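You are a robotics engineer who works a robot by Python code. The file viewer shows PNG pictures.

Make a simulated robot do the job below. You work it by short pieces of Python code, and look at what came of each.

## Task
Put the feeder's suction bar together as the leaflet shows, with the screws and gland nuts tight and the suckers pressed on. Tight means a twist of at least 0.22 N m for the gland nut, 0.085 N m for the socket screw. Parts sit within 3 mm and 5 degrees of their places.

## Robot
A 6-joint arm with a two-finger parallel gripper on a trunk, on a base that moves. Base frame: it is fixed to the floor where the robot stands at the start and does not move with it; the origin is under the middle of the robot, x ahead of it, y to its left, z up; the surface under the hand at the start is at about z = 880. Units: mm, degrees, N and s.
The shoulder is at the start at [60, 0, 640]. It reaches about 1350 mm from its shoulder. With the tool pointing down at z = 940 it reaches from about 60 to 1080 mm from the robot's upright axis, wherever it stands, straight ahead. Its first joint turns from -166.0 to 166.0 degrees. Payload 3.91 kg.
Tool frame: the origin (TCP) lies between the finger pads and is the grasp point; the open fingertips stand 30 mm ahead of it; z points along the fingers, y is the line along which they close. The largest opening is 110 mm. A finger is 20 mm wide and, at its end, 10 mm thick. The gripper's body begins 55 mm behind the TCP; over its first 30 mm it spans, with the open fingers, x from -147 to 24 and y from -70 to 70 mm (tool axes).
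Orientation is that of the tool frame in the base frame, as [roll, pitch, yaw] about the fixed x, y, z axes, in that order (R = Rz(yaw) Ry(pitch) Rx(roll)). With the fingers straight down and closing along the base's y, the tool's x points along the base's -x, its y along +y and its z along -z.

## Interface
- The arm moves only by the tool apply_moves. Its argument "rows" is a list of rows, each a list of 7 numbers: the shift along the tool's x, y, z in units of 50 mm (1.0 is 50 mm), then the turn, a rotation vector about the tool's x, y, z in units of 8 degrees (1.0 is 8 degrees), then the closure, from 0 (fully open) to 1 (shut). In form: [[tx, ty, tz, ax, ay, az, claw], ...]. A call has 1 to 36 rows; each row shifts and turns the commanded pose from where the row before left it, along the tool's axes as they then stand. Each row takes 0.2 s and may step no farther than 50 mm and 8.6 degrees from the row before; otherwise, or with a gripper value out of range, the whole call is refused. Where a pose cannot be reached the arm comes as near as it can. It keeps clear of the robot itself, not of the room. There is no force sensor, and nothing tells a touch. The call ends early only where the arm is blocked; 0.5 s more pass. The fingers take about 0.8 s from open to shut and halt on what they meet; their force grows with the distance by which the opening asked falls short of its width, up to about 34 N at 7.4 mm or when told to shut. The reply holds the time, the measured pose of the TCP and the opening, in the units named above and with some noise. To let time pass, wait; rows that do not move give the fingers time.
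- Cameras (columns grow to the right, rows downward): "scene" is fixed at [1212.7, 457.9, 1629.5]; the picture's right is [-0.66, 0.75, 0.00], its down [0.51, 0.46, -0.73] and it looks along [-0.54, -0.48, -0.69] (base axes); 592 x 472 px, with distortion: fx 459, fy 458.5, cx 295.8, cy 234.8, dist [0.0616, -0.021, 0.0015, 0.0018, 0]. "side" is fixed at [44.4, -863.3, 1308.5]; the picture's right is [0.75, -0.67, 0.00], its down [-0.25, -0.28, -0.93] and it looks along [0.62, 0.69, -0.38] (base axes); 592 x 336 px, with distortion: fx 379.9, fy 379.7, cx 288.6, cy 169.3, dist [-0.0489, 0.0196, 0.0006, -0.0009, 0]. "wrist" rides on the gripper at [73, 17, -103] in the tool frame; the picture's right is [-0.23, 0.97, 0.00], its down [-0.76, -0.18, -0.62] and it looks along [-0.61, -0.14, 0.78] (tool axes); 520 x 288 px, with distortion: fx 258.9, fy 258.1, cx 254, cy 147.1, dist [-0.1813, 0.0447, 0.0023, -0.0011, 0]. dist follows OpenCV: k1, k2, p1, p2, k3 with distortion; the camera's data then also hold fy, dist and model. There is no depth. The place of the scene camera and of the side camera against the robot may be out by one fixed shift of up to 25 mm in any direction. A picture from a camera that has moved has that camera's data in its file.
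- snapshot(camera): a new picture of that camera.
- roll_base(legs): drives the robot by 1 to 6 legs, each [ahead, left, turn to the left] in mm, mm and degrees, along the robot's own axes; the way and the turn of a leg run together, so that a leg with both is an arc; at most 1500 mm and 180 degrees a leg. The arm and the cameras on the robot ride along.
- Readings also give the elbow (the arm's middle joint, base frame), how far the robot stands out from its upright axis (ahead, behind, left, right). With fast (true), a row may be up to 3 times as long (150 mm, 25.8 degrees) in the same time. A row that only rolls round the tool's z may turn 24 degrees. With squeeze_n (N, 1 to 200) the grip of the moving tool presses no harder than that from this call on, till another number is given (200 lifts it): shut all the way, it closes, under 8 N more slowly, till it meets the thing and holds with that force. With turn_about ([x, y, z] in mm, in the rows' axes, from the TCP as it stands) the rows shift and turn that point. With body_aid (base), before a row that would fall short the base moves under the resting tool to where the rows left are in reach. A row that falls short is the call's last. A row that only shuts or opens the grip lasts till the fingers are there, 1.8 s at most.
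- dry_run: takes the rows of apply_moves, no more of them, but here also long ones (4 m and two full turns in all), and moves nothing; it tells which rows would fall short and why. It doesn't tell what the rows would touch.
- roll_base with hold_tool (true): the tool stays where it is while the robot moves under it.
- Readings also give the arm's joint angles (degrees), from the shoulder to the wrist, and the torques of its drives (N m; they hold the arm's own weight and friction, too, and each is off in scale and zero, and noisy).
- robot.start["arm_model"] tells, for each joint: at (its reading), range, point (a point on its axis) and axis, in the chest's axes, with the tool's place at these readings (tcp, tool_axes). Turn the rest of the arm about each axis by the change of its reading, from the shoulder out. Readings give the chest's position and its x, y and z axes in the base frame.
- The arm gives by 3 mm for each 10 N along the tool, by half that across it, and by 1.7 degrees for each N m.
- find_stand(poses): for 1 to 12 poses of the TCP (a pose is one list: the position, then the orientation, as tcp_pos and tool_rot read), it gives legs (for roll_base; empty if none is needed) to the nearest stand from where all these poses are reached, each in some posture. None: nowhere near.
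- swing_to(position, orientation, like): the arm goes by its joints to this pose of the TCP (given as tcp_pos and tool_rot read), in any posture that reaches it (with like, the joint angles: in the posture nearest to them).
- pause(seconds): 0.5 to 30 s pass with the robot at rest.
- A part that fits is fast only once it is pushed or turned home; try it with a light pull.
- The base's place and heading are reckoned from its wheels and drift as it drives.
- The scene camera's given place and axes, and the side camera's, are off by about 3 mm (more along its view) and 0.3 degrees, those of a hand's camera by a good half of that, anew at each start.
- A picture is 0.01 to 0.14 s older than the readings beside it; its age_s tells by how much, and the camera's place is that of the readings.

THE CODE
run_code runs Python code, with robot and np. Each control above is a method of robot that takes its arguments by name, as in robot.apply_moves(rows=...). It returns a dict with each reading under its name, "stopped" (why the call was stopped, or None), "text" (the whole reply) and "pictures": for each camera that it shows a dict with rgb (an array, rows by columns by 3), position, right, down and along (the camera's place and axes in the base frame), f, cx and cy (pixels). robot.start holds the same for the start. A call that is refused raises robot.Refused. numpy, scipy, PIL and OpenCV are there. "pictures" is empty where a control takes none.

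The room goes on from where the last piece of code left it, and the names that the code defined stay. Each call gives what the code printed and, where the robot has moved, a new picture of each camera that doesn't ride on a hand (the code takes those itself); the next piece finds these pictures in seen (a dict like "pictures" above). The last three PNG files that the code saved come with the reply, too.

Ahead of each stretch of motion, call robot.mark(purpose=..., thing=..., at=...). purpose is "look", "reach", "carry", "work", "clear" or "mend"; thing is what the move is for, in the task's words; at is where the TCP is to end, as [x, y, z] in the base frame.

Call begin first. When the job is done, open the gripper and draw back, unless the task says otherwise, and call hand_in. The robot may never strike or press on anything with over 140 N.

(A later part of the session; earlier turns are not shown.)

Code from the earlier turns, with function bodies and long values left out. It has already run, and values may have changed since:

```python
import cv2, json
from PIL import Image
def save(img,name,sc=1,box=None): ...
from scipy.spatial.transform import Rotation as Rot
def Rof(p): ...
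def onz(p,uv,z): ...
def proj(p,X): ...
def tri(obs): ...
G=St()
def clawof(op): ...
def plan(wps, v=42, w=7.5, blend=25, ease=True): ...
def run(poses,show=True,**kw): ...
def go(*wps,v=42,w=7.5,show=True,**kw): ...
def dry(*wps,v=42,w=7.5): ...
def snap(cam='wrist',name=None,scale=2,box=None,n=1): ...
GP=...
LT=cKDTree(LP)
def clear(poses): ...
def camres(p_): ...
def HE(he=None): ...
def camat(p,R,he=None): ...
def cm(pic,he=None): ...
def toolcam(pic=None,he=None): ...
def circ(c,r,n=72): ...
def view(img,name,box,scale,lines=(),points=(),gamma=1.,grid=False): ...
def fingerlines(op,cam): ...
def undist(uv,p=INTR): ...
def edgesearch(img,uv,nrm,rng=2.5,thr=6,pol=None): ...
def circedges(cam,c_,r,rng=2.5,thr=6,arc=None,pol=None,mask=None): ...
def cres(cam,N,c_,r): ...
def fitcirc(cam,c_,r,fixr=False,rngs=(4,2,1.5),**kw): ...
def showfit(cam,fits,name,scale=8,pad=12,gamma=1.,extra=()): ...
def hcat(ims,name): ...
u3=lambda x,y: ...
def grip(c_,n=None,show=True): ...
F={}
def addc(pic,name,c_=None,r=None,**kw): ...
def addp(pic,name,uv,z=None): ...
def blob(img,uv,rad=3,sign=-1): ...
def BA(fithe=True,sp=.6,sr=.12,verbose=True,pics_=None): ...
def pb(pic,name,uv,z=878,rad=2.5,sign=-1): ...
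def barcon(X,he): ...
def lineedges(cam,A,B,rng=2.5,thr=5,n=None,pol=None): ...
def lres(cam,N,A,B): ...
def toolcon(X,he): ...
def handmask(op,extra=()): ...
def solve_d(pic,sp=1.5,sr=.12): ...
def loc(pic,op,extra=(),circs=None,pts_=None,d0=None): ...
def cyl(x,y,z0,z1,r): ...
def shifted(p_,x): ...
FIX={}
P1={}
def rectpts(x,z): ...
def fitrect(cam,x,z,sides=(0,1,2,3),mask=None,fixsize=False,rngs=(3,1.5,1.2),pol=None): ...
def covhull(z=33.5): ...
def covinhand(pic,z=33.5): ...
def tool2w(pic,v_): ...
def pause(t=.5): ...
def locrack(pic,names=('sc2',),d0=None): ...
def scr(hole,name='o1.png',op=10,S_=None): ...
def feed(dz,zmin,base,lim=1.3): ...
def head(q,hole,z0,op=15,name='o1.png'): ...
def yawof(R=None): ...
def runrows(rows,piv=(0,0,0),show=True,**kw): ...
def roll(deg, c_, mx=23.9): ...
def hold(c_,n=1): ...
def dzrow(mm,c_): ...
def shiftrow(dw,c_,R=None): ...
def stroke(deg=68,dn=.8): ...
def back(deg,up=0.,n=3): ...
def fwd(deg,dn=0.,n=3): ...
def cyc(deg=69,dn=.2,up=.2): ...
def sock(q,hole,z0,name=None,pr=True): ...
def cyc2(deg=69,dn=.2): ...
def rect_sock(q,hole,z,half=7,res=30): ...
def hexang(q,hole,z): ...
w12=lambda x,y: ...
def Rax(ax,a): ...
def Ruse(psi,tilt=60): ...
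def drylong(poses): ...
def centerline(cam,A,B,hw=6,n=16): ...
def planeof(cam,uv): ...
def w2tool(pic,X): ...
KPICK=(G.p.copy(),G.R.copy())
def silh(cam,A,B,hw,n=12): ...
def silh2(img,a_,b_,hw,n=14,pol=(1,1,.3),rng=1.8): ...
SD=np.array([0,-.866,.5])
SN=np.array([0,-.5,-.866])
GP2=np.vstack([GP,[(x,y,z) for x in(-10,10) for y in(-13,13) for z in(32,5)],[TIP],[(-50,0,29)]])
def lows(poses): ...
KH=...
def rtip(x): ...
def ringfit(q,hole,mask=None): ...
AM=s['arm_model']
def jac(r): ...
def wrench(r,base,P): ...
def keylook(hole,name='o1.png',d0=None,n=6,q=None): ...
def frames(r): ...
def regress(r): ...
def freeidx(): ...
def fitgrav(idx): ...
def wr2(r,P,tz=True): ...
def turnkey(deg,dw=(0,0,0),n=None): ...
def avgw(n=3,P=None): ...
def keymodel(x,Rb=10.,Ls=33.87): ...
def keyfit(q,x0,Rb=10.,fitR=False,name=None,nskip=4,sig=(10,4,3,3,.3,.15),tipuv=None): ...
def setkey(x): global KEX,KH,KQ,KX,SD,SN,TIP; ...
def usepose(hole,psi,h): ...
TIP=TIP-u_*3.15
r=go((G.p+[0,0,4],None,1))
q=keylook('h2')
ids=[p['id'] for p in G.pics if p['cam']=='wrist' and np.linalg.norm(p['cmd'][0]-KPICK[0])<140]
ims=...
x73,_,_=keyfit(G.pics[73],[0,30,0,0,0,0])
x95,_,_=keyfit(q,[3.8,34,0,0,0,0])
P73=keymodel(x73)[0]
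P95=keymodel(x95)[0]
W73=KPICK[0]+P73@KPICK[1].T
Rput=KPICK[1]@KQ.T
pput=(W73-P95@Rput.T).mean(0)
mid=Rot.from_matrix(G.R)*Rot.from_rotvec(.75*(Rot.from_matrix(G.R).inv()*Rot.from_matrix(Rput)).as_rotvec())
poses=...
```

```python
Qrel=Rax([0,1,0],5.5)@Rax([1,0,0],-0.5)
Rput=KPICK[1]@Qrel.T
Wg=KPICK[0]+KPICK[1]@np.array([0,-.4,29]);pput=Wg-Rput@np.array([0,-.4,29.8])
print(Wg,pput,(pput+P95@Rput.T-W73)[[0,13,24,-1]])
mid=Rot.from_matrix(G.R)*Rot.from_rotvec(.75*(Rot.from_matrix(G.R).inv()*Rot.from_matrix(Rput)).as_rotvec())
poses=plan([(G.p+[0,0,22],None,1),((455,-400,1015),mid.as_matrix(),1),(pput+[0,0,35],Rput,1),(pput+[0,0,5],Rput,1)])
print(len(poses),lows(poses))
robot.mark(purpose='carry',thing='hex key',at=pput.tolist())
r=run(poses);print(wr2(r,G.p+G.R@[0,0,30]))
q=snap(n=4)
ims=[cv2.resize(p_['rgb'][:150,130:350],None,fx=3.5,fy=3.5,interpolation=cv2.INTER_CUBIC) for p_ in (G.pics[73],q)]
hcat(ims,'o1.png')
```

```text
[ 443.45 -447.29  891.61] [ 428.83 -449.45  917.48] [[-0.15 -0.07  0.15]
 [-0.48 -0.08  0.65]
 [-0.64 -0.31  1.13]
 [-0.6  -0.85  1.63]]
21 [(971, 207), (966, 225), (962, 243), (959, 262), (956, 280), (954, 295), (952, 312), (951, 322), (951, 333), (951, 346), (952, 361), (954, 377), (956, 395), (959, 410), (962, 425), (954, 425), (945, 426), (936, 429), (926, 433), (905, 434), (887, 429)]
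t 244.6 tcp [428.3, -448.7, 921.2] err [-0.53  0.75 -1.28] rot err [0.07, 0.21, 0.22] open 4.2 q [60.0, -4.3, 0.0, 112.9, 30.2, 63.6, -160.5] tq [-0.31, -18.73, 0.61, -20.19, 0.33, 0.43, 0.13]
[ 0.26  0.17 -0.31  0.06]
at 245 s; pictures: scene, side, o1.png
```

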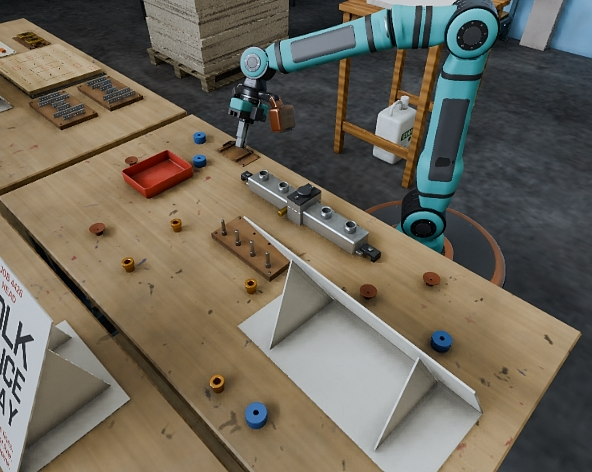

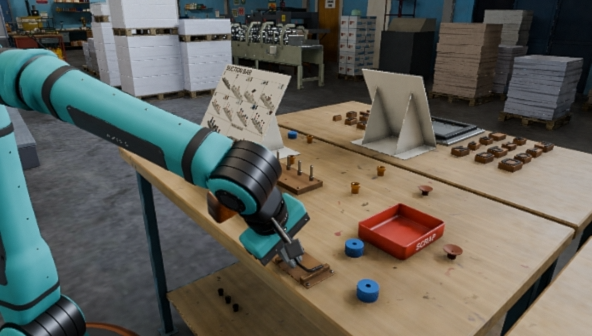

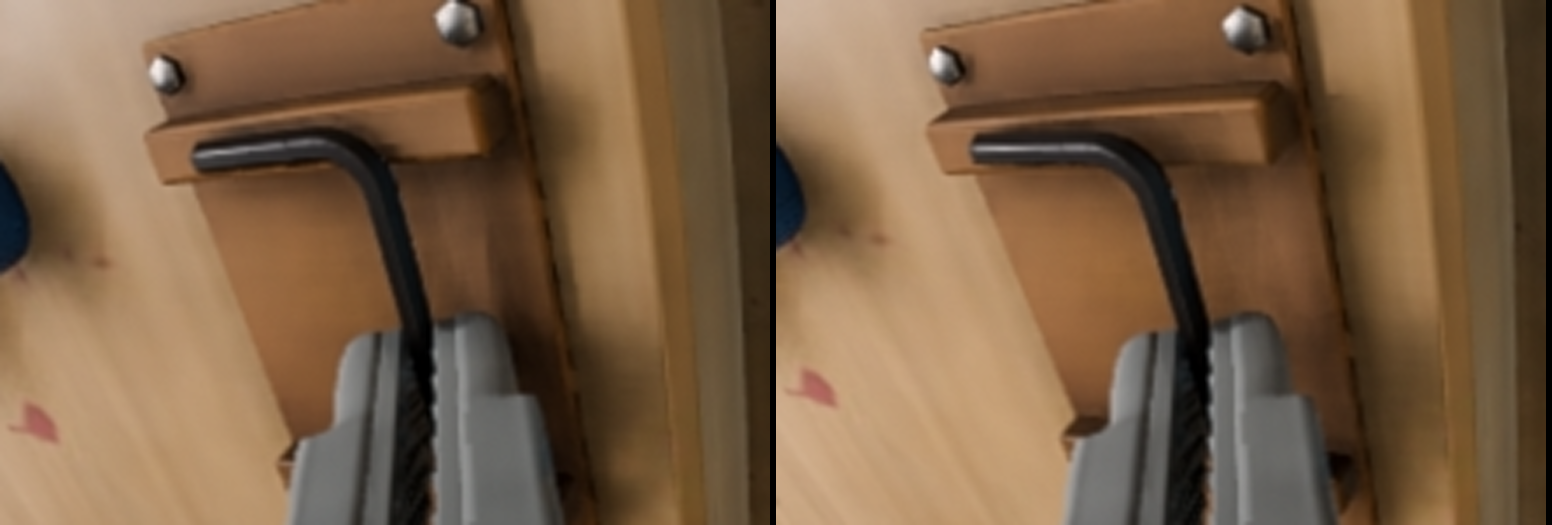

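```python
r=go((pput+[0,0,0.3],None,1));print(wr2(r,G.p+G.R@[0,0,30]))
q=snap(n=4)
ims=[cv2.resize(p_['rgb'][:150,130:350],None,fx=3.5,fy=3.5,interpolation=cv2.INTER_CUBIC) for p_ in (G.pics[73],q)]
hcat(ims,'o1.png')
print([l[3]['tcp_pos'] for l in G.log if np.linalg.norm(l[0]-KPICK[0])<.1])
```

```text
t 245.1 tcp [426.7, -450.7, 917.4] err [-2.13 -1.25 -0.38] rot err [0.07, 0.21, 0.12] open 4.1 q [60.0, -4.2, 0.0, 113.3, 30.3, 63.1, -160.8] tq [-0.1, -18.68, 1.08, -19.81, 0.35, 0.51, 0.01]
[-0.01  0.02  0.02 -0.06]
[[429.4, -446.4, 916.4], [428.7, -445.0, 917.9]]
at 245 s; pictures: scene, side, o1.png
```

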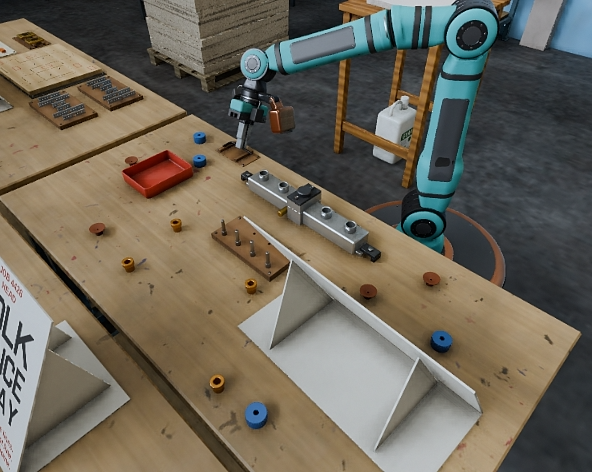

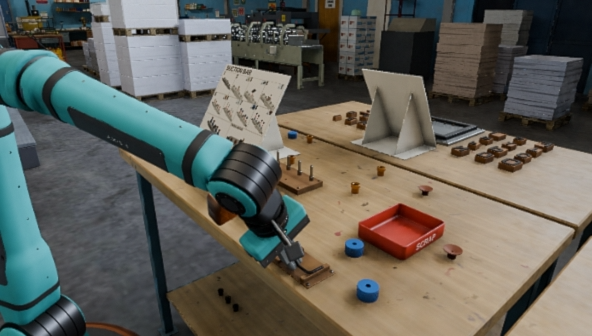

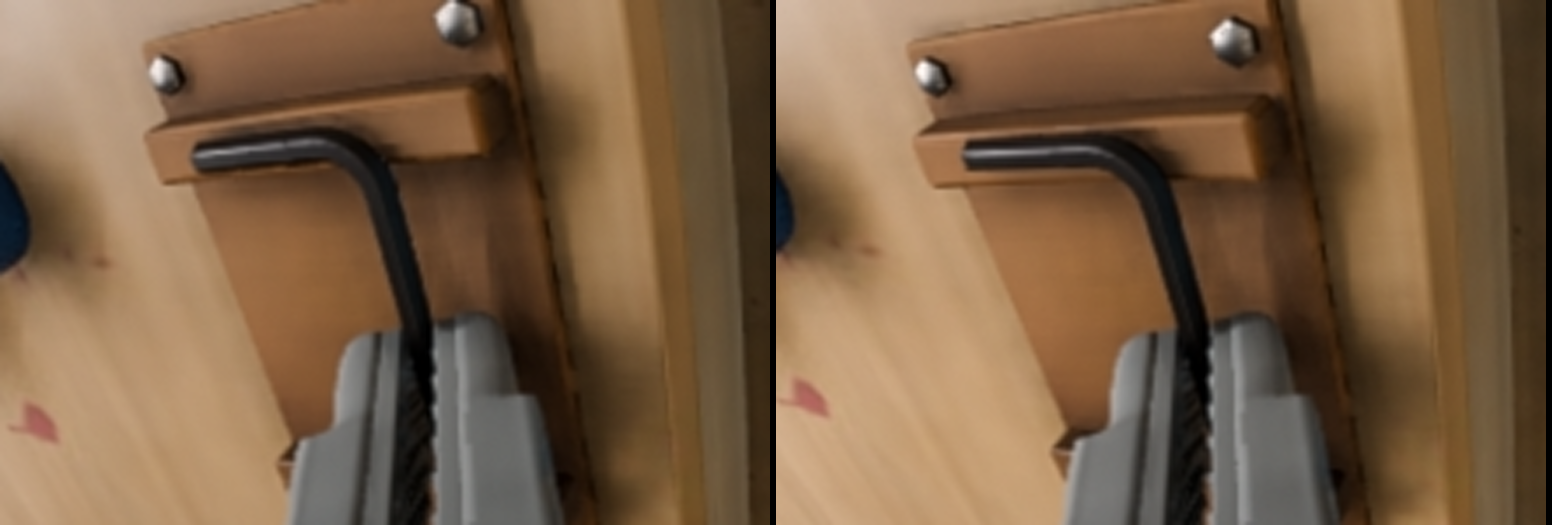

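```python
robot.mark(purpose='clear',thing='hex key',at=(G.p-G.R[:,2]*35).tolist())
r=grip(clawof(11));print(wr2(r,G.p+G.R@[0,0,30]))
q=snap(n=4)
ims=[cv2.resize(p_['rgb'][:150,130:350],None,fx=3.5,fy=3.5,interpolation=cv2.INTER_CUBIC) for p_ in (G.pics[72],q)]
hcat(ims,'o1.png')
print(P1)
# best earlier wrist views of bushes
best=[]
for p_ in G.pics:
    if p_['cam']!='wrist': continue
    c_=cm(p_)
    for k in P1:
        if not k.startswith('nut'): continue
        X=np.array(P1[k]);v=(X-c_['position'])@Rof(c_)
        if v[2]<=0 or np.hypot(v[0],v[1])>1.3*v[2]: continue
        uv=proj(c_,X).ravel()
        if 15<uv[0]<505 and 15<uv[1]<190 and handmask(110*(1-p_['cmd'][2]))(uv[None])[0]: best.append((np.linalg.norm(v),p_['id'],k,uv))
best.sort(key=lambda t:t[0]);print(best[:25])
```

```text
t 245.6 tcp [428.1, -449.7, 916.9] err [-0.73 -0.25 -0.88] rot err [0.07, 0.21, 0.12] open 11.1 q [60.0, -4.2, 0.0, 113.3, 30.3, 63.1, -160.7] tq [-0.96, -18.39, 0.84, -19.81, 0.24, 0.55, 0.06]
[ 0.14 -0.14  0.39 -0.02]
{'blue1': array([ 483.2 , -586.24,  896.33]), 'blue2': array([ 566.11, -489.26,  896.35]), 'boss1': array([ 531.9 , -264.49,  933.58]), 'boss2': array([ 536.41, -191.09,  933.35]), 'boss3': array([544.32, -46.75, 933.96]), 'boss4': array([548.18,  26.88, 933.35]), 'well': array([ 540.95, -119.08,  938.85]), 'suckA': array([ 697.32, -629.52,  893.23]), 'suckB': array([ 916.78, -445.27,  893.75]), 'suckC': array([653.4 , 154.11, 894.4 ]), 'suckD': array([535.66, 235.45, 892.96]), 'nutA': array([ 785.63, -314.59,  901.5 ]), 'nutB': array([ 935.48, -289.87,  901.65]), 'nutC': array([802.86, -43.81, 900.37]), 'nutD': array([998.59,  72.43, 901.01]), 'filter': array([630.02, 223.59, 907.54]), 'blue3': array([660.12, 324.33, 896.99]), 'blue4': array([994.37, 162.68, 898.39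]), 'cover': array([560.93, 362.15, 891.76]), 'stem1': array([ 731.23, -203.51,  935.06]), 'stem2': array([ 734.27, -153.64,  934.85]), 'stem3': array([ 737.3 , -103.19,  935.5 ]), 'stem4': array([739.77, -52.53, 935.66]), 'leafTL': array([ 885.65,  427.49, 1139.31]), 'leafBL': array([740.63, 442.09, 883.41]), 'scr1': array([ 683.68, -152.15,  900.5 ]), 'scr2': array([688.92, -98.32, 899.16])}
[(np.float64(331.65444897417524), 53, 'nutC', array([469.48, 158.97])), (np.float64(331.8329744908692), 57, 'nutC', array([469.24, 159.09])), (np.float64(332.3900601293818), 58, 'nutC', array([467.7 , 158.83])), (np.float64(332.4091497211197), 56, 'nutC', array([468.11, 159.12])), (np.float64(332.4675568751862), 54, 'nutC', array([468.67, 159.31])), (np.float64(332.7111542888468), 55, 'nutC', array([468.11, 160.16])), (np.float64(381.5662701488066), 93, 'nutC', array([291.64, 113.8 ])), (np.float64(381.5975221190621), 92, 'nutC', array([291.6 , 113.82])), (np.float64(381.6578926203345), 91, 'nutC', array([291.37, 113.92])), (np.float64(384.5958561839351), 94, 'nutC', array([296.49,  90.02])), (np.float64(385.5463134974821), 95, 'nutC', array([293.65,  97.8 ])), (np.float64(406.9072924450111), 70, 'nutA', array([ 51.61, 186.43])), (np.float64(431.8405397260114), 81, 'nutC', array([299.6 , 116.74])), (np.float64(431.89643826227297), 80, 'nutC', array([299.26, 117.16])), (np.float64(433.7475486678649), 82, 'nutC', array([302.17,  98.29])), (np.float64(433.9346920736286), 0, 'nutC', array([306.51, 164.1 ])), (np.float64(438.1043046864653), 83, 'nutC', array([296.79, 103.87])), (np.float64(463.41597517148756), 1, 'nutC', array([71.45, 40.28])), (np.float64(479.157184422336), 73, 'nutA', array([ 97.08, 178.4 ])), (np.float64(479.73427183436667), 72, 'nutA', array([ 97.44, 178.19])), (np.float64(481.78663587362735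), 98, 'nutA', array([ 97.16, 164.65])), (np.float64(481.7866358736274), 97, 'nutA', array([ 97.16, 164.65])), (np.float64(482.70508843513534), 96, 'nutA', array([ 99.13, 162.63])), (np.float64(487.54106629841596), 74, 'nutA', array([112.27, 164.35])), (np.float64(503.95595112565996), 71, 'nutA', array([106.39, 164.09]))]
at 246 s; pictures: scene, side, o1.png
```

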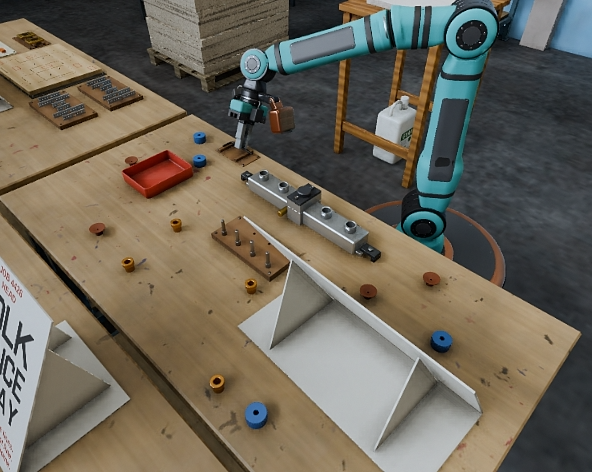

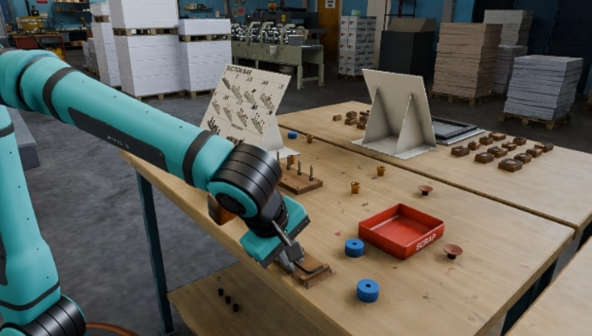

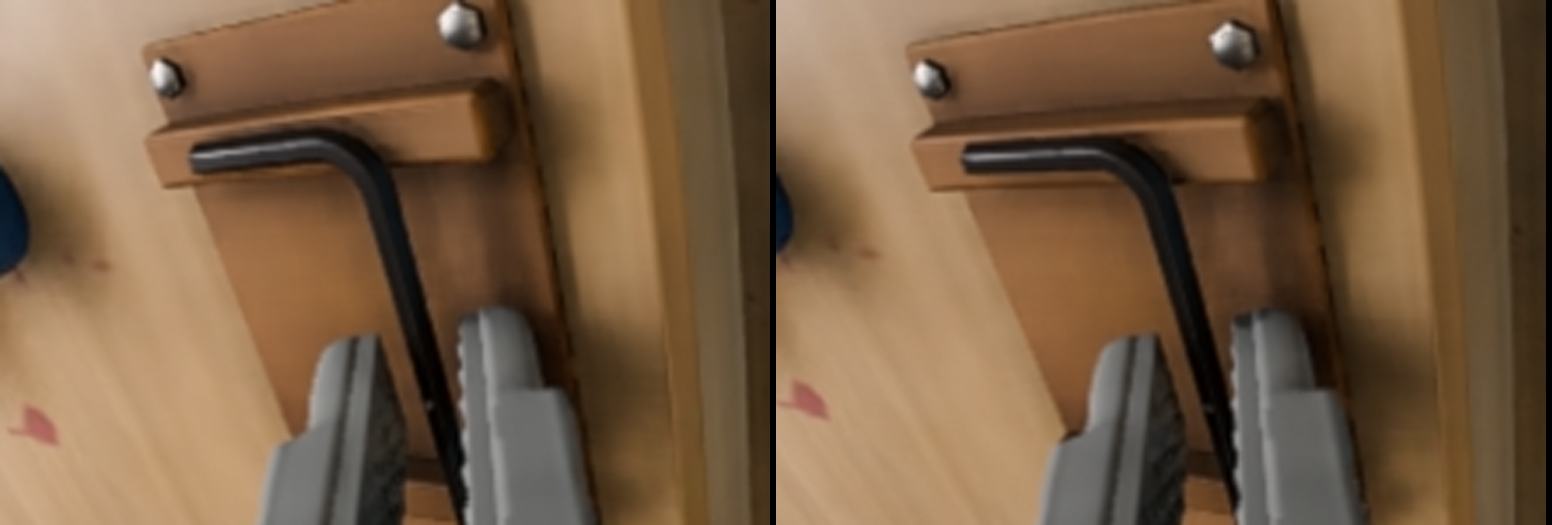

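```python
def crop(p_,uv,h=22,s=9,g=.8):
    u,v=np.round(uv).astype(int);im=cv2.copyMakeBorder(p_['rgb'],h,h,h,h,cv2.BORDER_CONSTANT)[v:v+2*h,u:u+2*h]
    return (255*(cv2.resize(im,None,fx=s,fy=s,interpolation=cv2.INTER_CUBIC)/255.)**g).astype(np.uint8)
sc=snap('scene',n=8);sd=snap('side',n=8)
scs=shifted(sc,FIX['scene']);sds=shifted(sd,FIX['side'])
row1=[crop(G.pics[93],(288,113)),crop(G.pics[53],(466,160)),crop(G.pics[0],(306,166)),crop(G.pics[73],(97,178))]
row2=[crop(sc,proj(scs,np.array(P1[k])-[0,0,10]).ravel()) for k in('nutA','nutC','nutD')]+[crop(sd,proj(sds,np.array(P1['nutA'])-[0,0,10]).ravel())]
Image.fromarray(np.vstack([np.hstack(row1),np.hstack(row2)])).save('o1.png')
import os;print(sorted(os.listdir('.')))
print(F)
```

```text
['.link', '.mark', '.new', '.shown', 'a.png', 'a1.png', 'a2.png', 'b.png', 'b1.png', 'b2.png', 'b3.png', 'c.png', 'now.json', 'o1.png', 'o2.png', 'o3.png', 'pics', 'printed.txt', 'scene.png', 'side.png', 'w.png']
{'well': {'c': array([ 539.79, -119.56,  939.2 ]), 'r': np.float64(13.890945569207593), 'sd': array([0.41, 0.37, 0.75])}, 'b1': {'c': array([ 533.42, -264.2 ,  934.17]), 'r': np.float64(10.145079886609214), 'sd': array([0.49, 0.47, 0.68])}, 'b2': {'c': array([ 536.83, -191.4 ,  934.26]), 'r': np.float64(10.30967353559927), 'sd': array([0.44, 0.4 , 0.69])}, 'b3': {'c': array([543.32, -48.11, 934.19]), 'r': np.float64(10.276780099312818), 'sd': array([0.4 , 0.42, 0.69])}, 'b4': {'c': array([546.75,  24.82, 934.25]), 'r': np.float64(10.200121494520062), 'sd': array([0.41, 0.54, 0.69])}, 'h1': {'c': array([ 512.85, -118.35,  939.2 ]), 'r': np.float64(0.0), 'sd': array([0.4 , 0.39, 0.76])}, 'h2': {'c': array([ 566.8 , -120.85,  939.21]), 'r': np.float64(0.0), 'sd': array([0.45, 0.39, 0.75])}, 'sC': {'c': array([653.65, 154.  ,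 886.85]), 'r': np.float64(0.0), 'sd': array([0.7 , 0.57, 1.24])}, 'sD': {'c': array([535.77, 234.05, 889.63]), 'r': np.float64(0.0), 'sd': array([0.77, 0.9 , 1.71])}, 't1': {'c': array([491.02, 259.29, 876.72]), 'r': np.float64(0.0), 'sd': array([0.62, 0.56, 0.74])}, 't2': {'c': array([504.33, 334.2 , 876.76]), 'r': np.float64(0.0), 'sd': array([0.6 , 0.63, 0.74])}, 't3': {'c': array([515.27, 327.9 , 876.75]), 'r': np.float64(0.0), 'sd': array([0.58, 0.62, 0.74])}, 't4': {'c': array([551.85, 288.56, 876.74]), 'r': np.float64(0.0), 'sd': array([0.51, 0.57, 0.74])}, 't5': {'c': array([668.6 , 101.92, 876.74]), 'r': np.float64(0.0), 'sd': array([0.65, 0.78, 0.74])}, 't6': {'c': array([654.16,  -8.14, 876.74]), 'r': np.float64(0.0), 'sd': array([0.59, 0.55, 0.74])}, 't7': {'c': array([645.31, -28.67, 875.9 ]), 'r': np.float64(0.0), 'sd': array([1.52, 1.39, 2.03])}, 't8': {'c': array([ 595.37, -421.6 ,  876.72]), 'r': np.float64(0.0), 'sd': array([0.74, 0.75, 0.74])}, 't9': {'c': array([ 747.69, -375.02,  876.75]), 'r': np.float64(0.0), 'sd': array([0.99, 0.75, 0.74])}, 't10': {'c': array([ 730.06, -396.3 ,  875.89]), 'r': np.float64(0.0), 'sd': array([2.2 , 2.04, 2.03])}, 'sc2': {'c': array([ 686.44, -101.72,  902.97]), 'r': np.float64(0.0), 'sd': array([0.67, 0.43, 0.95])}, 'sc1': {'c': array([ 683.74, -151.54,  903.31]), 'r': np.float64(0.0), 'sd': array([0.66, 0.46, 0.93])}, 'c1': {'c': array([542.97, 378.44, 880.37]), 'r': np.float64(3.4400368750685995), 'sd': array([ 2.15,  5.18, 19.22])}, 'c2': {'c': array([580.1 , 338.96, 880.41]), 'r': np.float64(3.4470818649356447), 'sd': array([ 5.42,  8.41, 17.34])}, 'cd': {'c': array([561.46, 358.61, 891.39]), 'r': np.float64(16.032409117661125), 'sd': array([ 4.06,  7.28, 18.12])}, 't11': {'c': array([673.  ,  13.29, 876.74]),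 'r': np.float64(0.0), 'sd': array([0.61, 0.59, 0.74])}, 't12': {'c': array([ 728.14, -398.95,  878.  ]), 'r': 0}, 'rA': {'c': array([ 659.41, -223.74,  892.08]), 'r': np.float64(0.0), 'sd': array([1.07, 1.13, 2.39])}, 'rB': {'c': array([669.18, -26.64, 893.53]), 'r': np.float64(0.0), 'sd': array([0.68, 0.72, 1.2 ])}, 'n2h': {'c': array([ 567.1, -489.4,  898. ]), 'r': 0}, 'kd': {'c': array([ 445.36, -445.29,  892.  ]), 'r': 0}, 'k1': {'c': array([ 488.05, -504.95,  880.  ]), 'r': 0}, 't13': {'c': array([ 532.63, -468.66,  877.  ]), 'r': 0}, 'r1': {'c': array([ 513.1 , -118.55,  950.6 ]), 'r': 4.8, 'pol': (-1, -1, -1)}, 'r2': {'c': array([ 567.  , -121.2 ,  950.51]), 'r': 4.8, 'pol': (-1, -1, -1)}, 'db': {'c': array([ 539.63, -119.68,  944.2 ]), 'r': 17.9, 'pol': (1, 1, 1), 'arc': (0, 70)}, 'dt': {'c': array([ 539.9 , -119.6 ,  954.85]), 'r': 16.05, 'pol': None}}
at 246 s; pictures: o1.png
```

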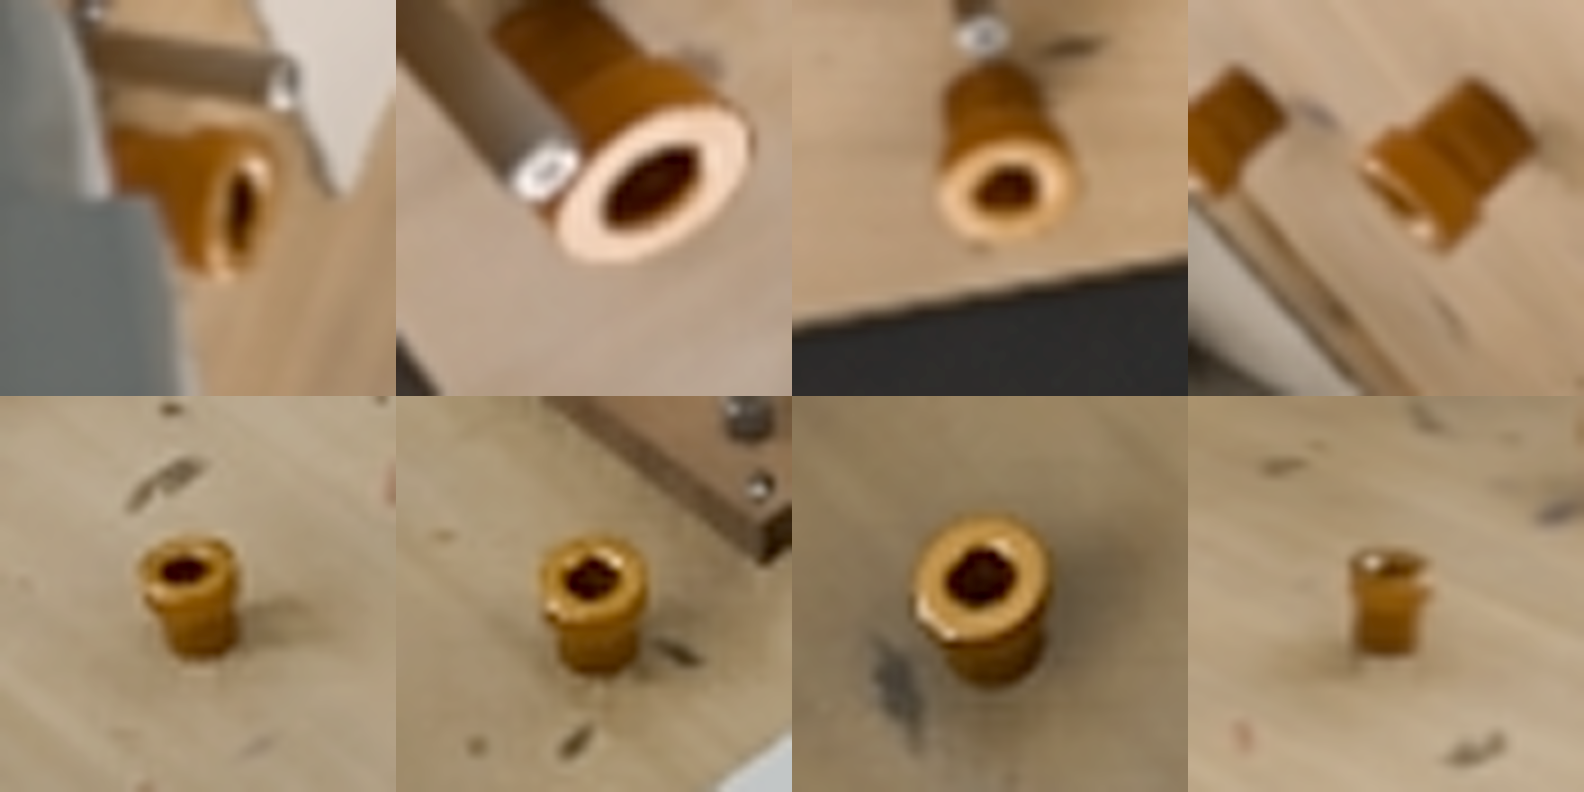

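```python
print(robot.start['arm_model']);print({k:v for k,v in G.r.items() if k not in('text','pictures')})
print(GP.shape,GP.min(0),GP.max(0),GP2.shape,GP2.min(0),GP2.max(0),LT.data.shape)
save(sc['rgb'],'o1.png',3);save(sd['rgb'],'o2.png',3)
```

```text
{'at': [47.83, 1.44, 0.0, 79.02, 0.03, 99.46, -47.84], 'range': [[-164.0, 164.0], [-84.0, 118.0], [0.0, 0.0], [2.0, 147.0], [-164.0, 164.0], [-115.0, 115.0], [-172.0, 172.0]], 'point': [[-1.2, 0.8, -149.3], [-1.5, 1.0, 0.7], [1.0, -2.0, 178.5], [38.1, -43.4, 592.3], [148.7, -165.6, 667.3], [394.9, -437.5, 730.0], [395.1, -437.6, 660.0]], 'axis': [[0.0024, -0.0016, -1.0], [0.7412, 0.6713, 0.0007], [0.0, 0.0, 0.0], [0.7412, 0.6713, 0.0007], [0.6616, -0.7307, 0.1684], [0.7411, 0.6713, 0.0011], [0.0036, -0.0023, -1.0]], 'slides': [False, False, False, False, False, False, False], 'tcp': [395.6, -437.9, 525.0], 'tool_axes': [[-1.0, -0.0002, -0.0036], [-0.0002, 1.0, -0.0023], [0.0036, -0.0023, -1.0]]}
{'stopped': None, 't': 245.6, 'tcp_pos': [428.1, -449.7, 916.9], 'tool_rot': [-151.6, 4.9, -90.0], 'opening': 11.1, 'joint angles': [60.0, -4.2, 0.0, 113.3, 30.3, 63.1, -160.7], 'joint torques': [-0.96, -18.39, 0.84, -19.81, 0.24, 0.55, 0.06], 'elbow': [63.5, -4.3, 1235.2], "joints allow a turn about the tool's z of": [330.0, -10.0], 'robot x, y, heading': [0.9, -1.1, -0.2], 'stands out': [456.0, 305.0, 305.0, 558.0], 'chest position': [61.9, -0.6, 639.5], 'chest axes': [[1.0, 0.0, -0.0019], [0.0, 1.0, 0.0015], [0.0019, -0.0015, 1.0]]}
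(70, 3) [-147.  -70. -130.] [100.  70. -20.] (80, 3) [-147.  -70. -130.] [100.    70.    45.76] (2520, 3)
at 246 s; pictures: o1.png, o2.png
```

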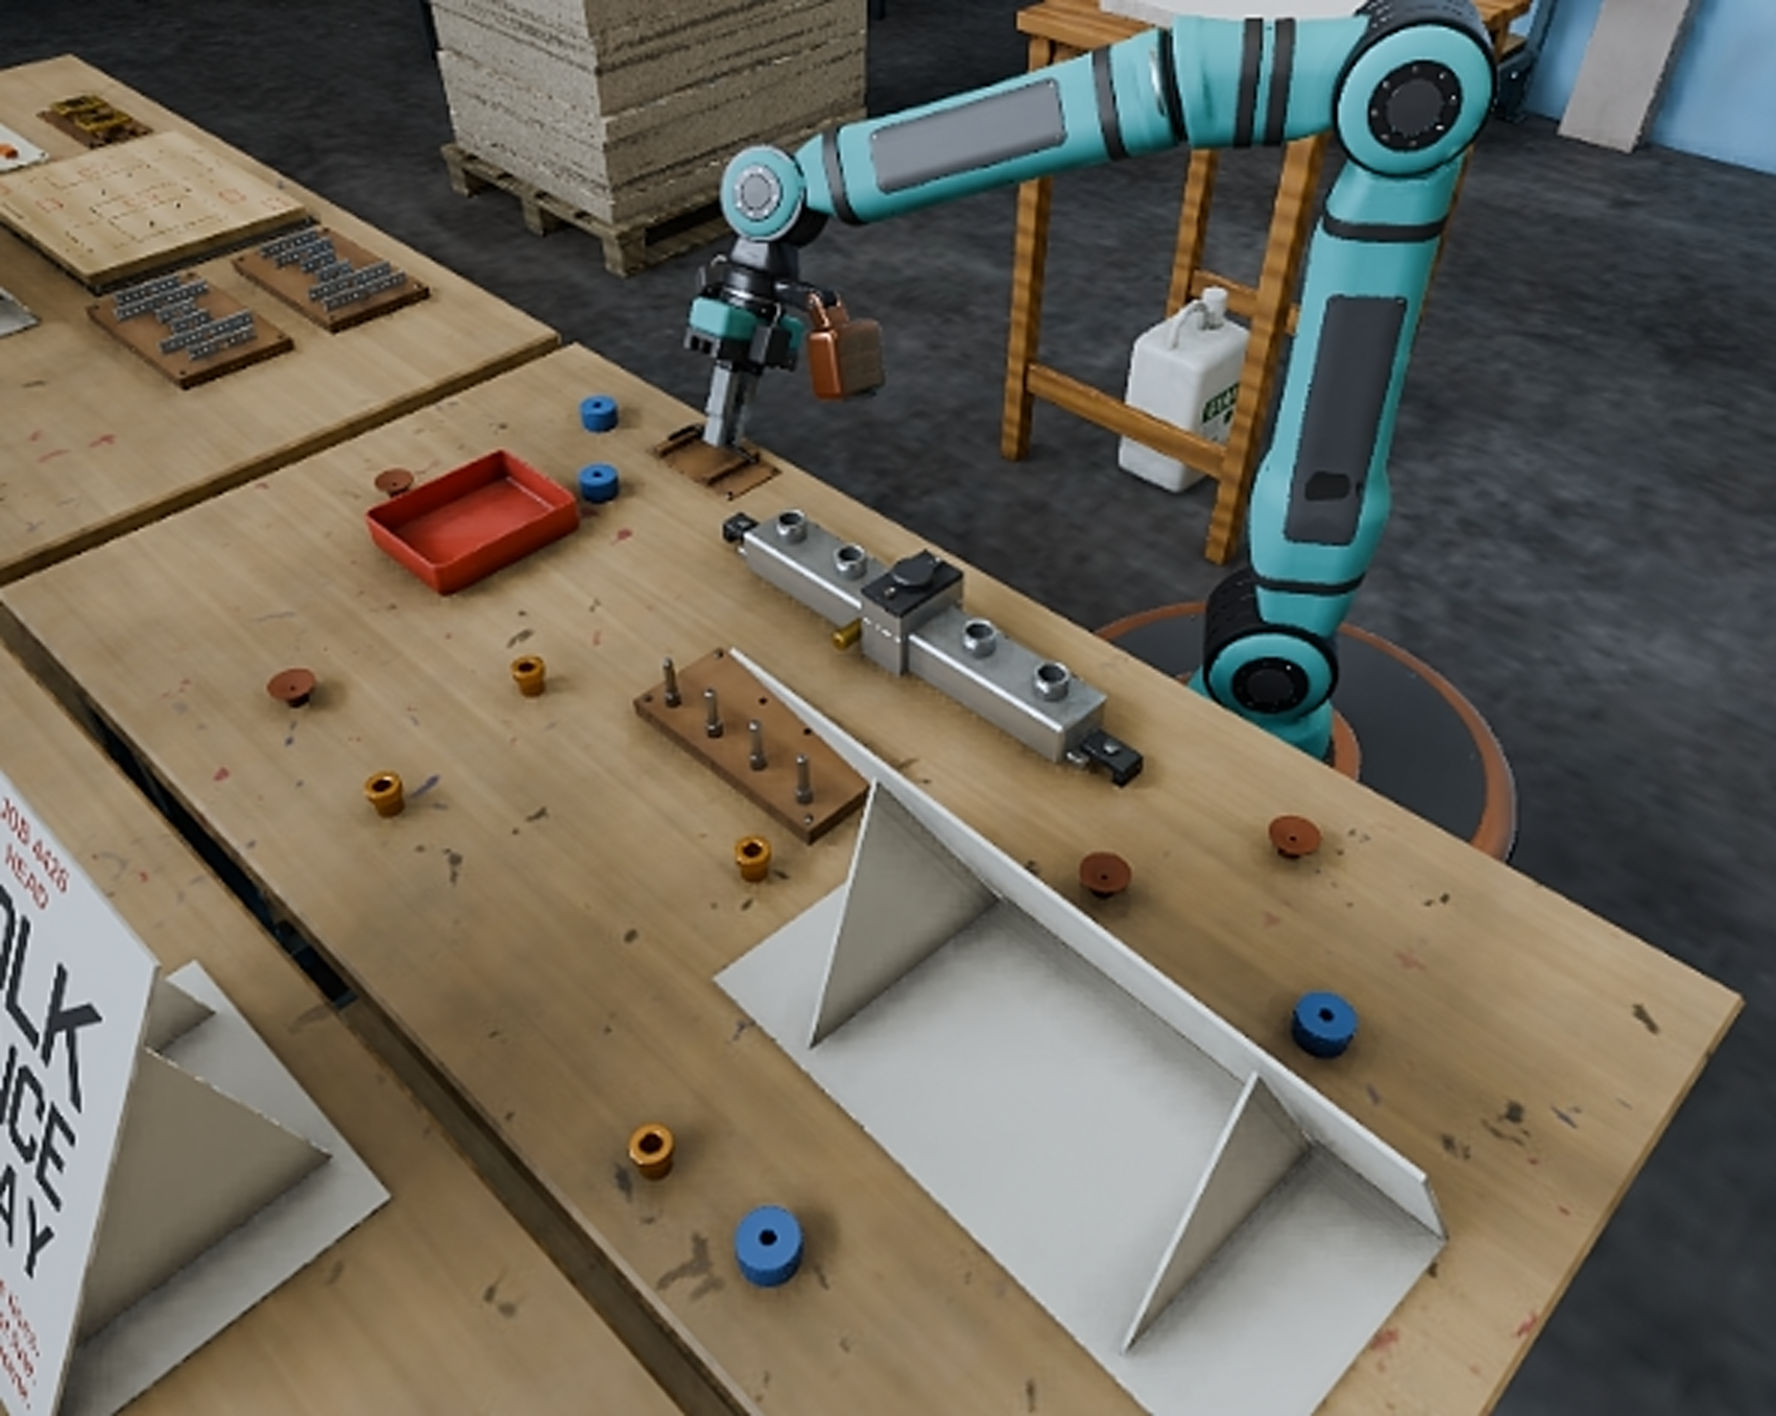

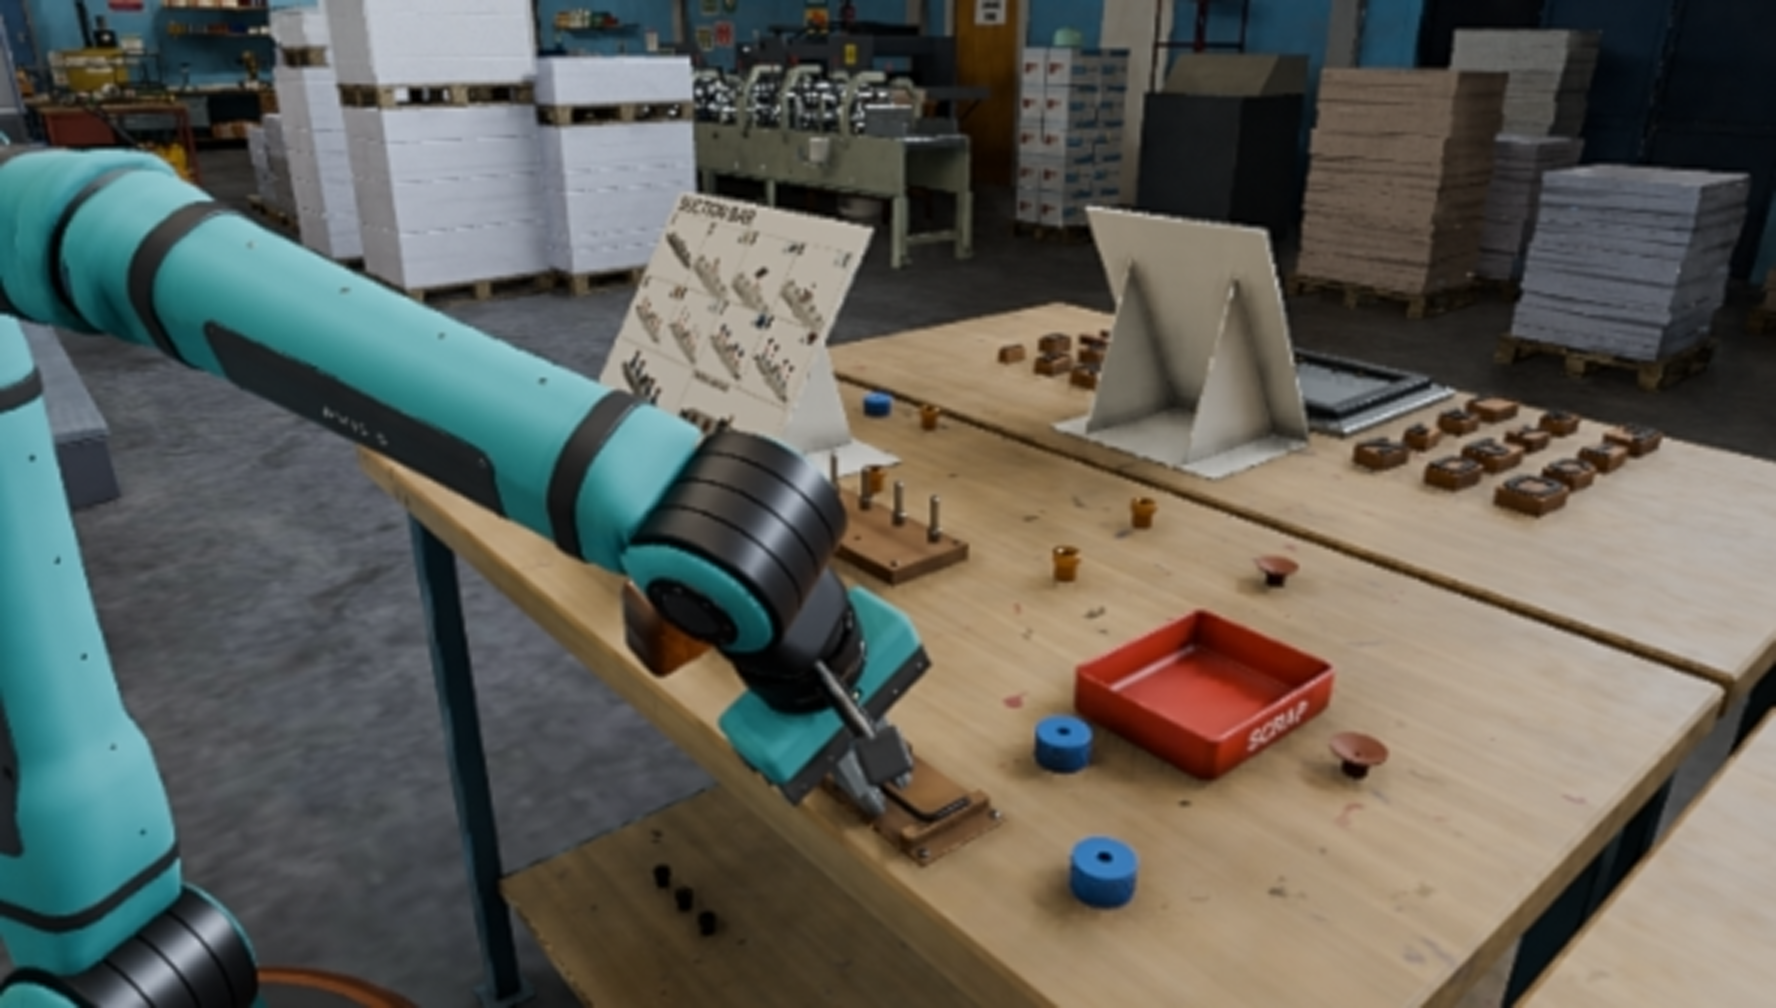

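```python
from scipy.spatial import cKDTree
JI=[0,1,3,4,5,6]
def fk(q6,ch):
    pc,Rc=ch;R=np.eye(3);t=np.zeros(3);fr=[]
    for k,i in enumerate(JI):
        a_=np.array(AM['axis'][i]);p_=np.array(AM['point'][i]);aw=R@a_;pw=R@p_+t;Q=Rax(aw,q6[k]-AM['at'][i]);R=Q@R;t=Q@(t-pw)+pw;fr.append((Rc@aw,Rc@pw+pc))
    return Rc@(R@np.array(AM['tcp'])+t)+pc,Rc@R@np.array(AM['tool_axes']).T,fr
def chest(r=None):
    r=G.r if r is None else r;return np.array(r['chest position']),np.array(r['chest axes']).T
def qnow(r=None): return np.array((G.r if r is None else r)['joint angles'])[JI]
def ik(p,R,q0,ch):
    q=np.array(q0,float)
    for it in range(40):
        p1,R1,fr=fk(q,ch);e=np.r_[p-p1,Rot.from_matrix(R@R1.T).as_rotvec()*300]
        if np.abs(e).max()<.05: break
        J=np.array([np.r_[np.cross(a_,p1-p_),a_*300] for a_,p_ in fr]).T
        dq=np.degrees(np.linalg.solve(J.T@J+np.eye(6)*4,J.T@e));q+=dq*min(1,15/np.abs(dq).max())
    return q,fr,np.abs(e).max()
def boxp(lo,hi,st=12):
    ax=[np.linspace(a,b,max(int(np.ceil((b-a)/st))+1,2)) for a,b in zip(lo,hi)];P=np.stack(np.meshgrid(*ax,indexing='ij'),-1).reshape(-1,3)
    return P[((P==np.array(lo))|(P==np.array(hi))).any(1)]
def cylp(a,b,r0,r1=None,st=12):
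    a=np.array(a,float);b=np.array(b,float);r1=r0 if r1 is None else r1;d=b-a;L=np.linalg.norm(d);d/=L;u=np.cross(d,[.3,.5,.81]);u/=np.linalg.norm(u);v=np.cross(d,u);out=[]
    for s in np.linspace(0,1,int(L/st)+2):
        r=r0+(r1-r0)*s
        for rr in ([r] if 0<s<1 else [r,r*.6,r*.25]):
            an=np.linspace(0,2*np.pi,max(int(2*np.pi*rr/st),6),endpoint=False);out.append(a+d*L*s+rr*(np.outer(np.cos(an),u)+np.outer(np.sin(an),v)))
    return np.vstack(out)
HP={'body':boxp((-26,-70,-100),(26,70,-55)),'neck':cylp((0,0,-100),(0,0,-165),38),'cam':boxp((60,-3,-128),(98,37,-90)),'stalk':cylp((30,7,-140),(80,17,-120),8),'orange':boxp((-147,-33,-140),(-85,33,-55)),'oarm':cylp((-35,0,-135),(-110,0,-145),14)}
def armpts(p,R,c_,fr):
    op=110*(1-c_);out={k:p+v@R.T for k,v in HP.items()}
    out['fing']=p+np.vstack([boxp((-10,op/2,0),(10,op/2+10,32.6),7),boxp((-10,-op/2-10,0),(10,-op/2,32.6),7),boxp((-11,op/2,-55),(11,op/2+17,3)),boxp((-11,-op/2-17,-55),(11,-op/2,3))])@R.T
    w=p+R@[0,0,-205];a5=fr[4][0];a4=fr[3][0]
    out['wrist']=cylp(w-a5*58,w+a5*58,46);out['fore']=cylp(w-a4*40,w-a4*400,42,55,15);return out
def overlay(cam,sets,name,scale=3,box=None):
    im=cv2.resize(cam['rgb'],None,fx=scale,fy=scale,interpolation=cv2.INTER_CUBIC)
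    for k,P in sets.items(): cv2.polylines(im,[cv2.convexHull(np.round((proj(cam,P)+.5)*scale-.5).astype(np.int32))],True,(255,0,255),1,cv2.LINE_AA)
    if box is not None: im=im[box[1]*scale:box[3]*scale,box[0]*scale:box[2]*scale]
    if name: Image.fromarray(im).save(name)
    return im
q6,fr,e=ik(G.p,G.R,qnow(),chest());print(q6,e,qnow())
S=armpts(G.p,G.R,G.c,fr)
hcat([overlay(scs,S,None,4,(200,0,420,170)),overlay(sds,S,None,4,(100,110,340,280))],'o1.png')
U=lambda x,y:u3(x,y)
print('TR',tri([(scs,U(734,650)),(sds,U(872,227))]),'TL',tri([(scs,U(1424,1175)),(sds,U(683,193))]))
for nm,uv in dict(bpR=(716,977),g1=(812,1046),g2=(1127,1351),bl=(1446,1238),g1f=(1000,898),g2f=(1310,1148),s2a=(196,961),s2b=(391,1196),tabA=(1742,998),tabB=(575,343),tabC=(0,590)).items(): print(nm,onz(scs,U(*uv),880))
for nm,uv in dict(s2a=(1215,477),s2b=(1055,427),s2f=(1307,442)).items(): print(nm,onz(sds,U(*uv),880))
print('sign2 top',tri([(scs,U(158,968)),(sds,U(1087,208))]))
print(LT.data[[0,-1]],LT.data.min(0),LT.data.max(0))
print([(p_['id'],p_['cam']) for p_ in G.pics if p_['cam']!='wrist'])
```

```text
[  59.8    -3.85  113.21   30.44   62.78 -160.77] 0.011914070676027677 [  60.    -4.2  113.3   30.3   63.1 -160.7]
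TR (array([ 846.12,    9.29, 1142.89]), [0.07, 0.07]) TL (array([ 886.66,  426.5 , 1140.5 ]), [1.33, 1.33])
bpR [886.57   5.22 880.  ]
g1 [883.09  89.39 880.  ]
g2 [907.63 342.66 880.  ]
bl [737.24 441.64 880.  ]
g1f [710.39 106.62 880.  ]
g2f [738.35 358.97 880.  ]
s2a [1101.74 -265.68  880.  ]
s2b [1113.72  -26.59  880.  ]
tabA [460.22 512.29 880.  ]
tabB [ 399.2  -728.45  880.  ]
tabC [1007.75 -757.76  880.  ]
s2a [1103.28 -266.16  880.  ]
s2b [1110.76  -34.95  880.  ]
s2f [1292.23 -273.13  880.  ]
sign2 top (array([1154.8 ,  -28.4 , 1140.92]), [0.53, 0.53])
[[ 734.    450.    880.  ]
 [ 835.36   14.45 1134.55]] [691.02  14.45 880.  ] [ 878.34  450.   1134.55]
[(3, 'side'), (27, 'side'), (28, 'scene'), (68, 'side'), (69, 'scene'), (99, 'scene'), (100, 'side')]
at 246 s; pictures: o1.png
```

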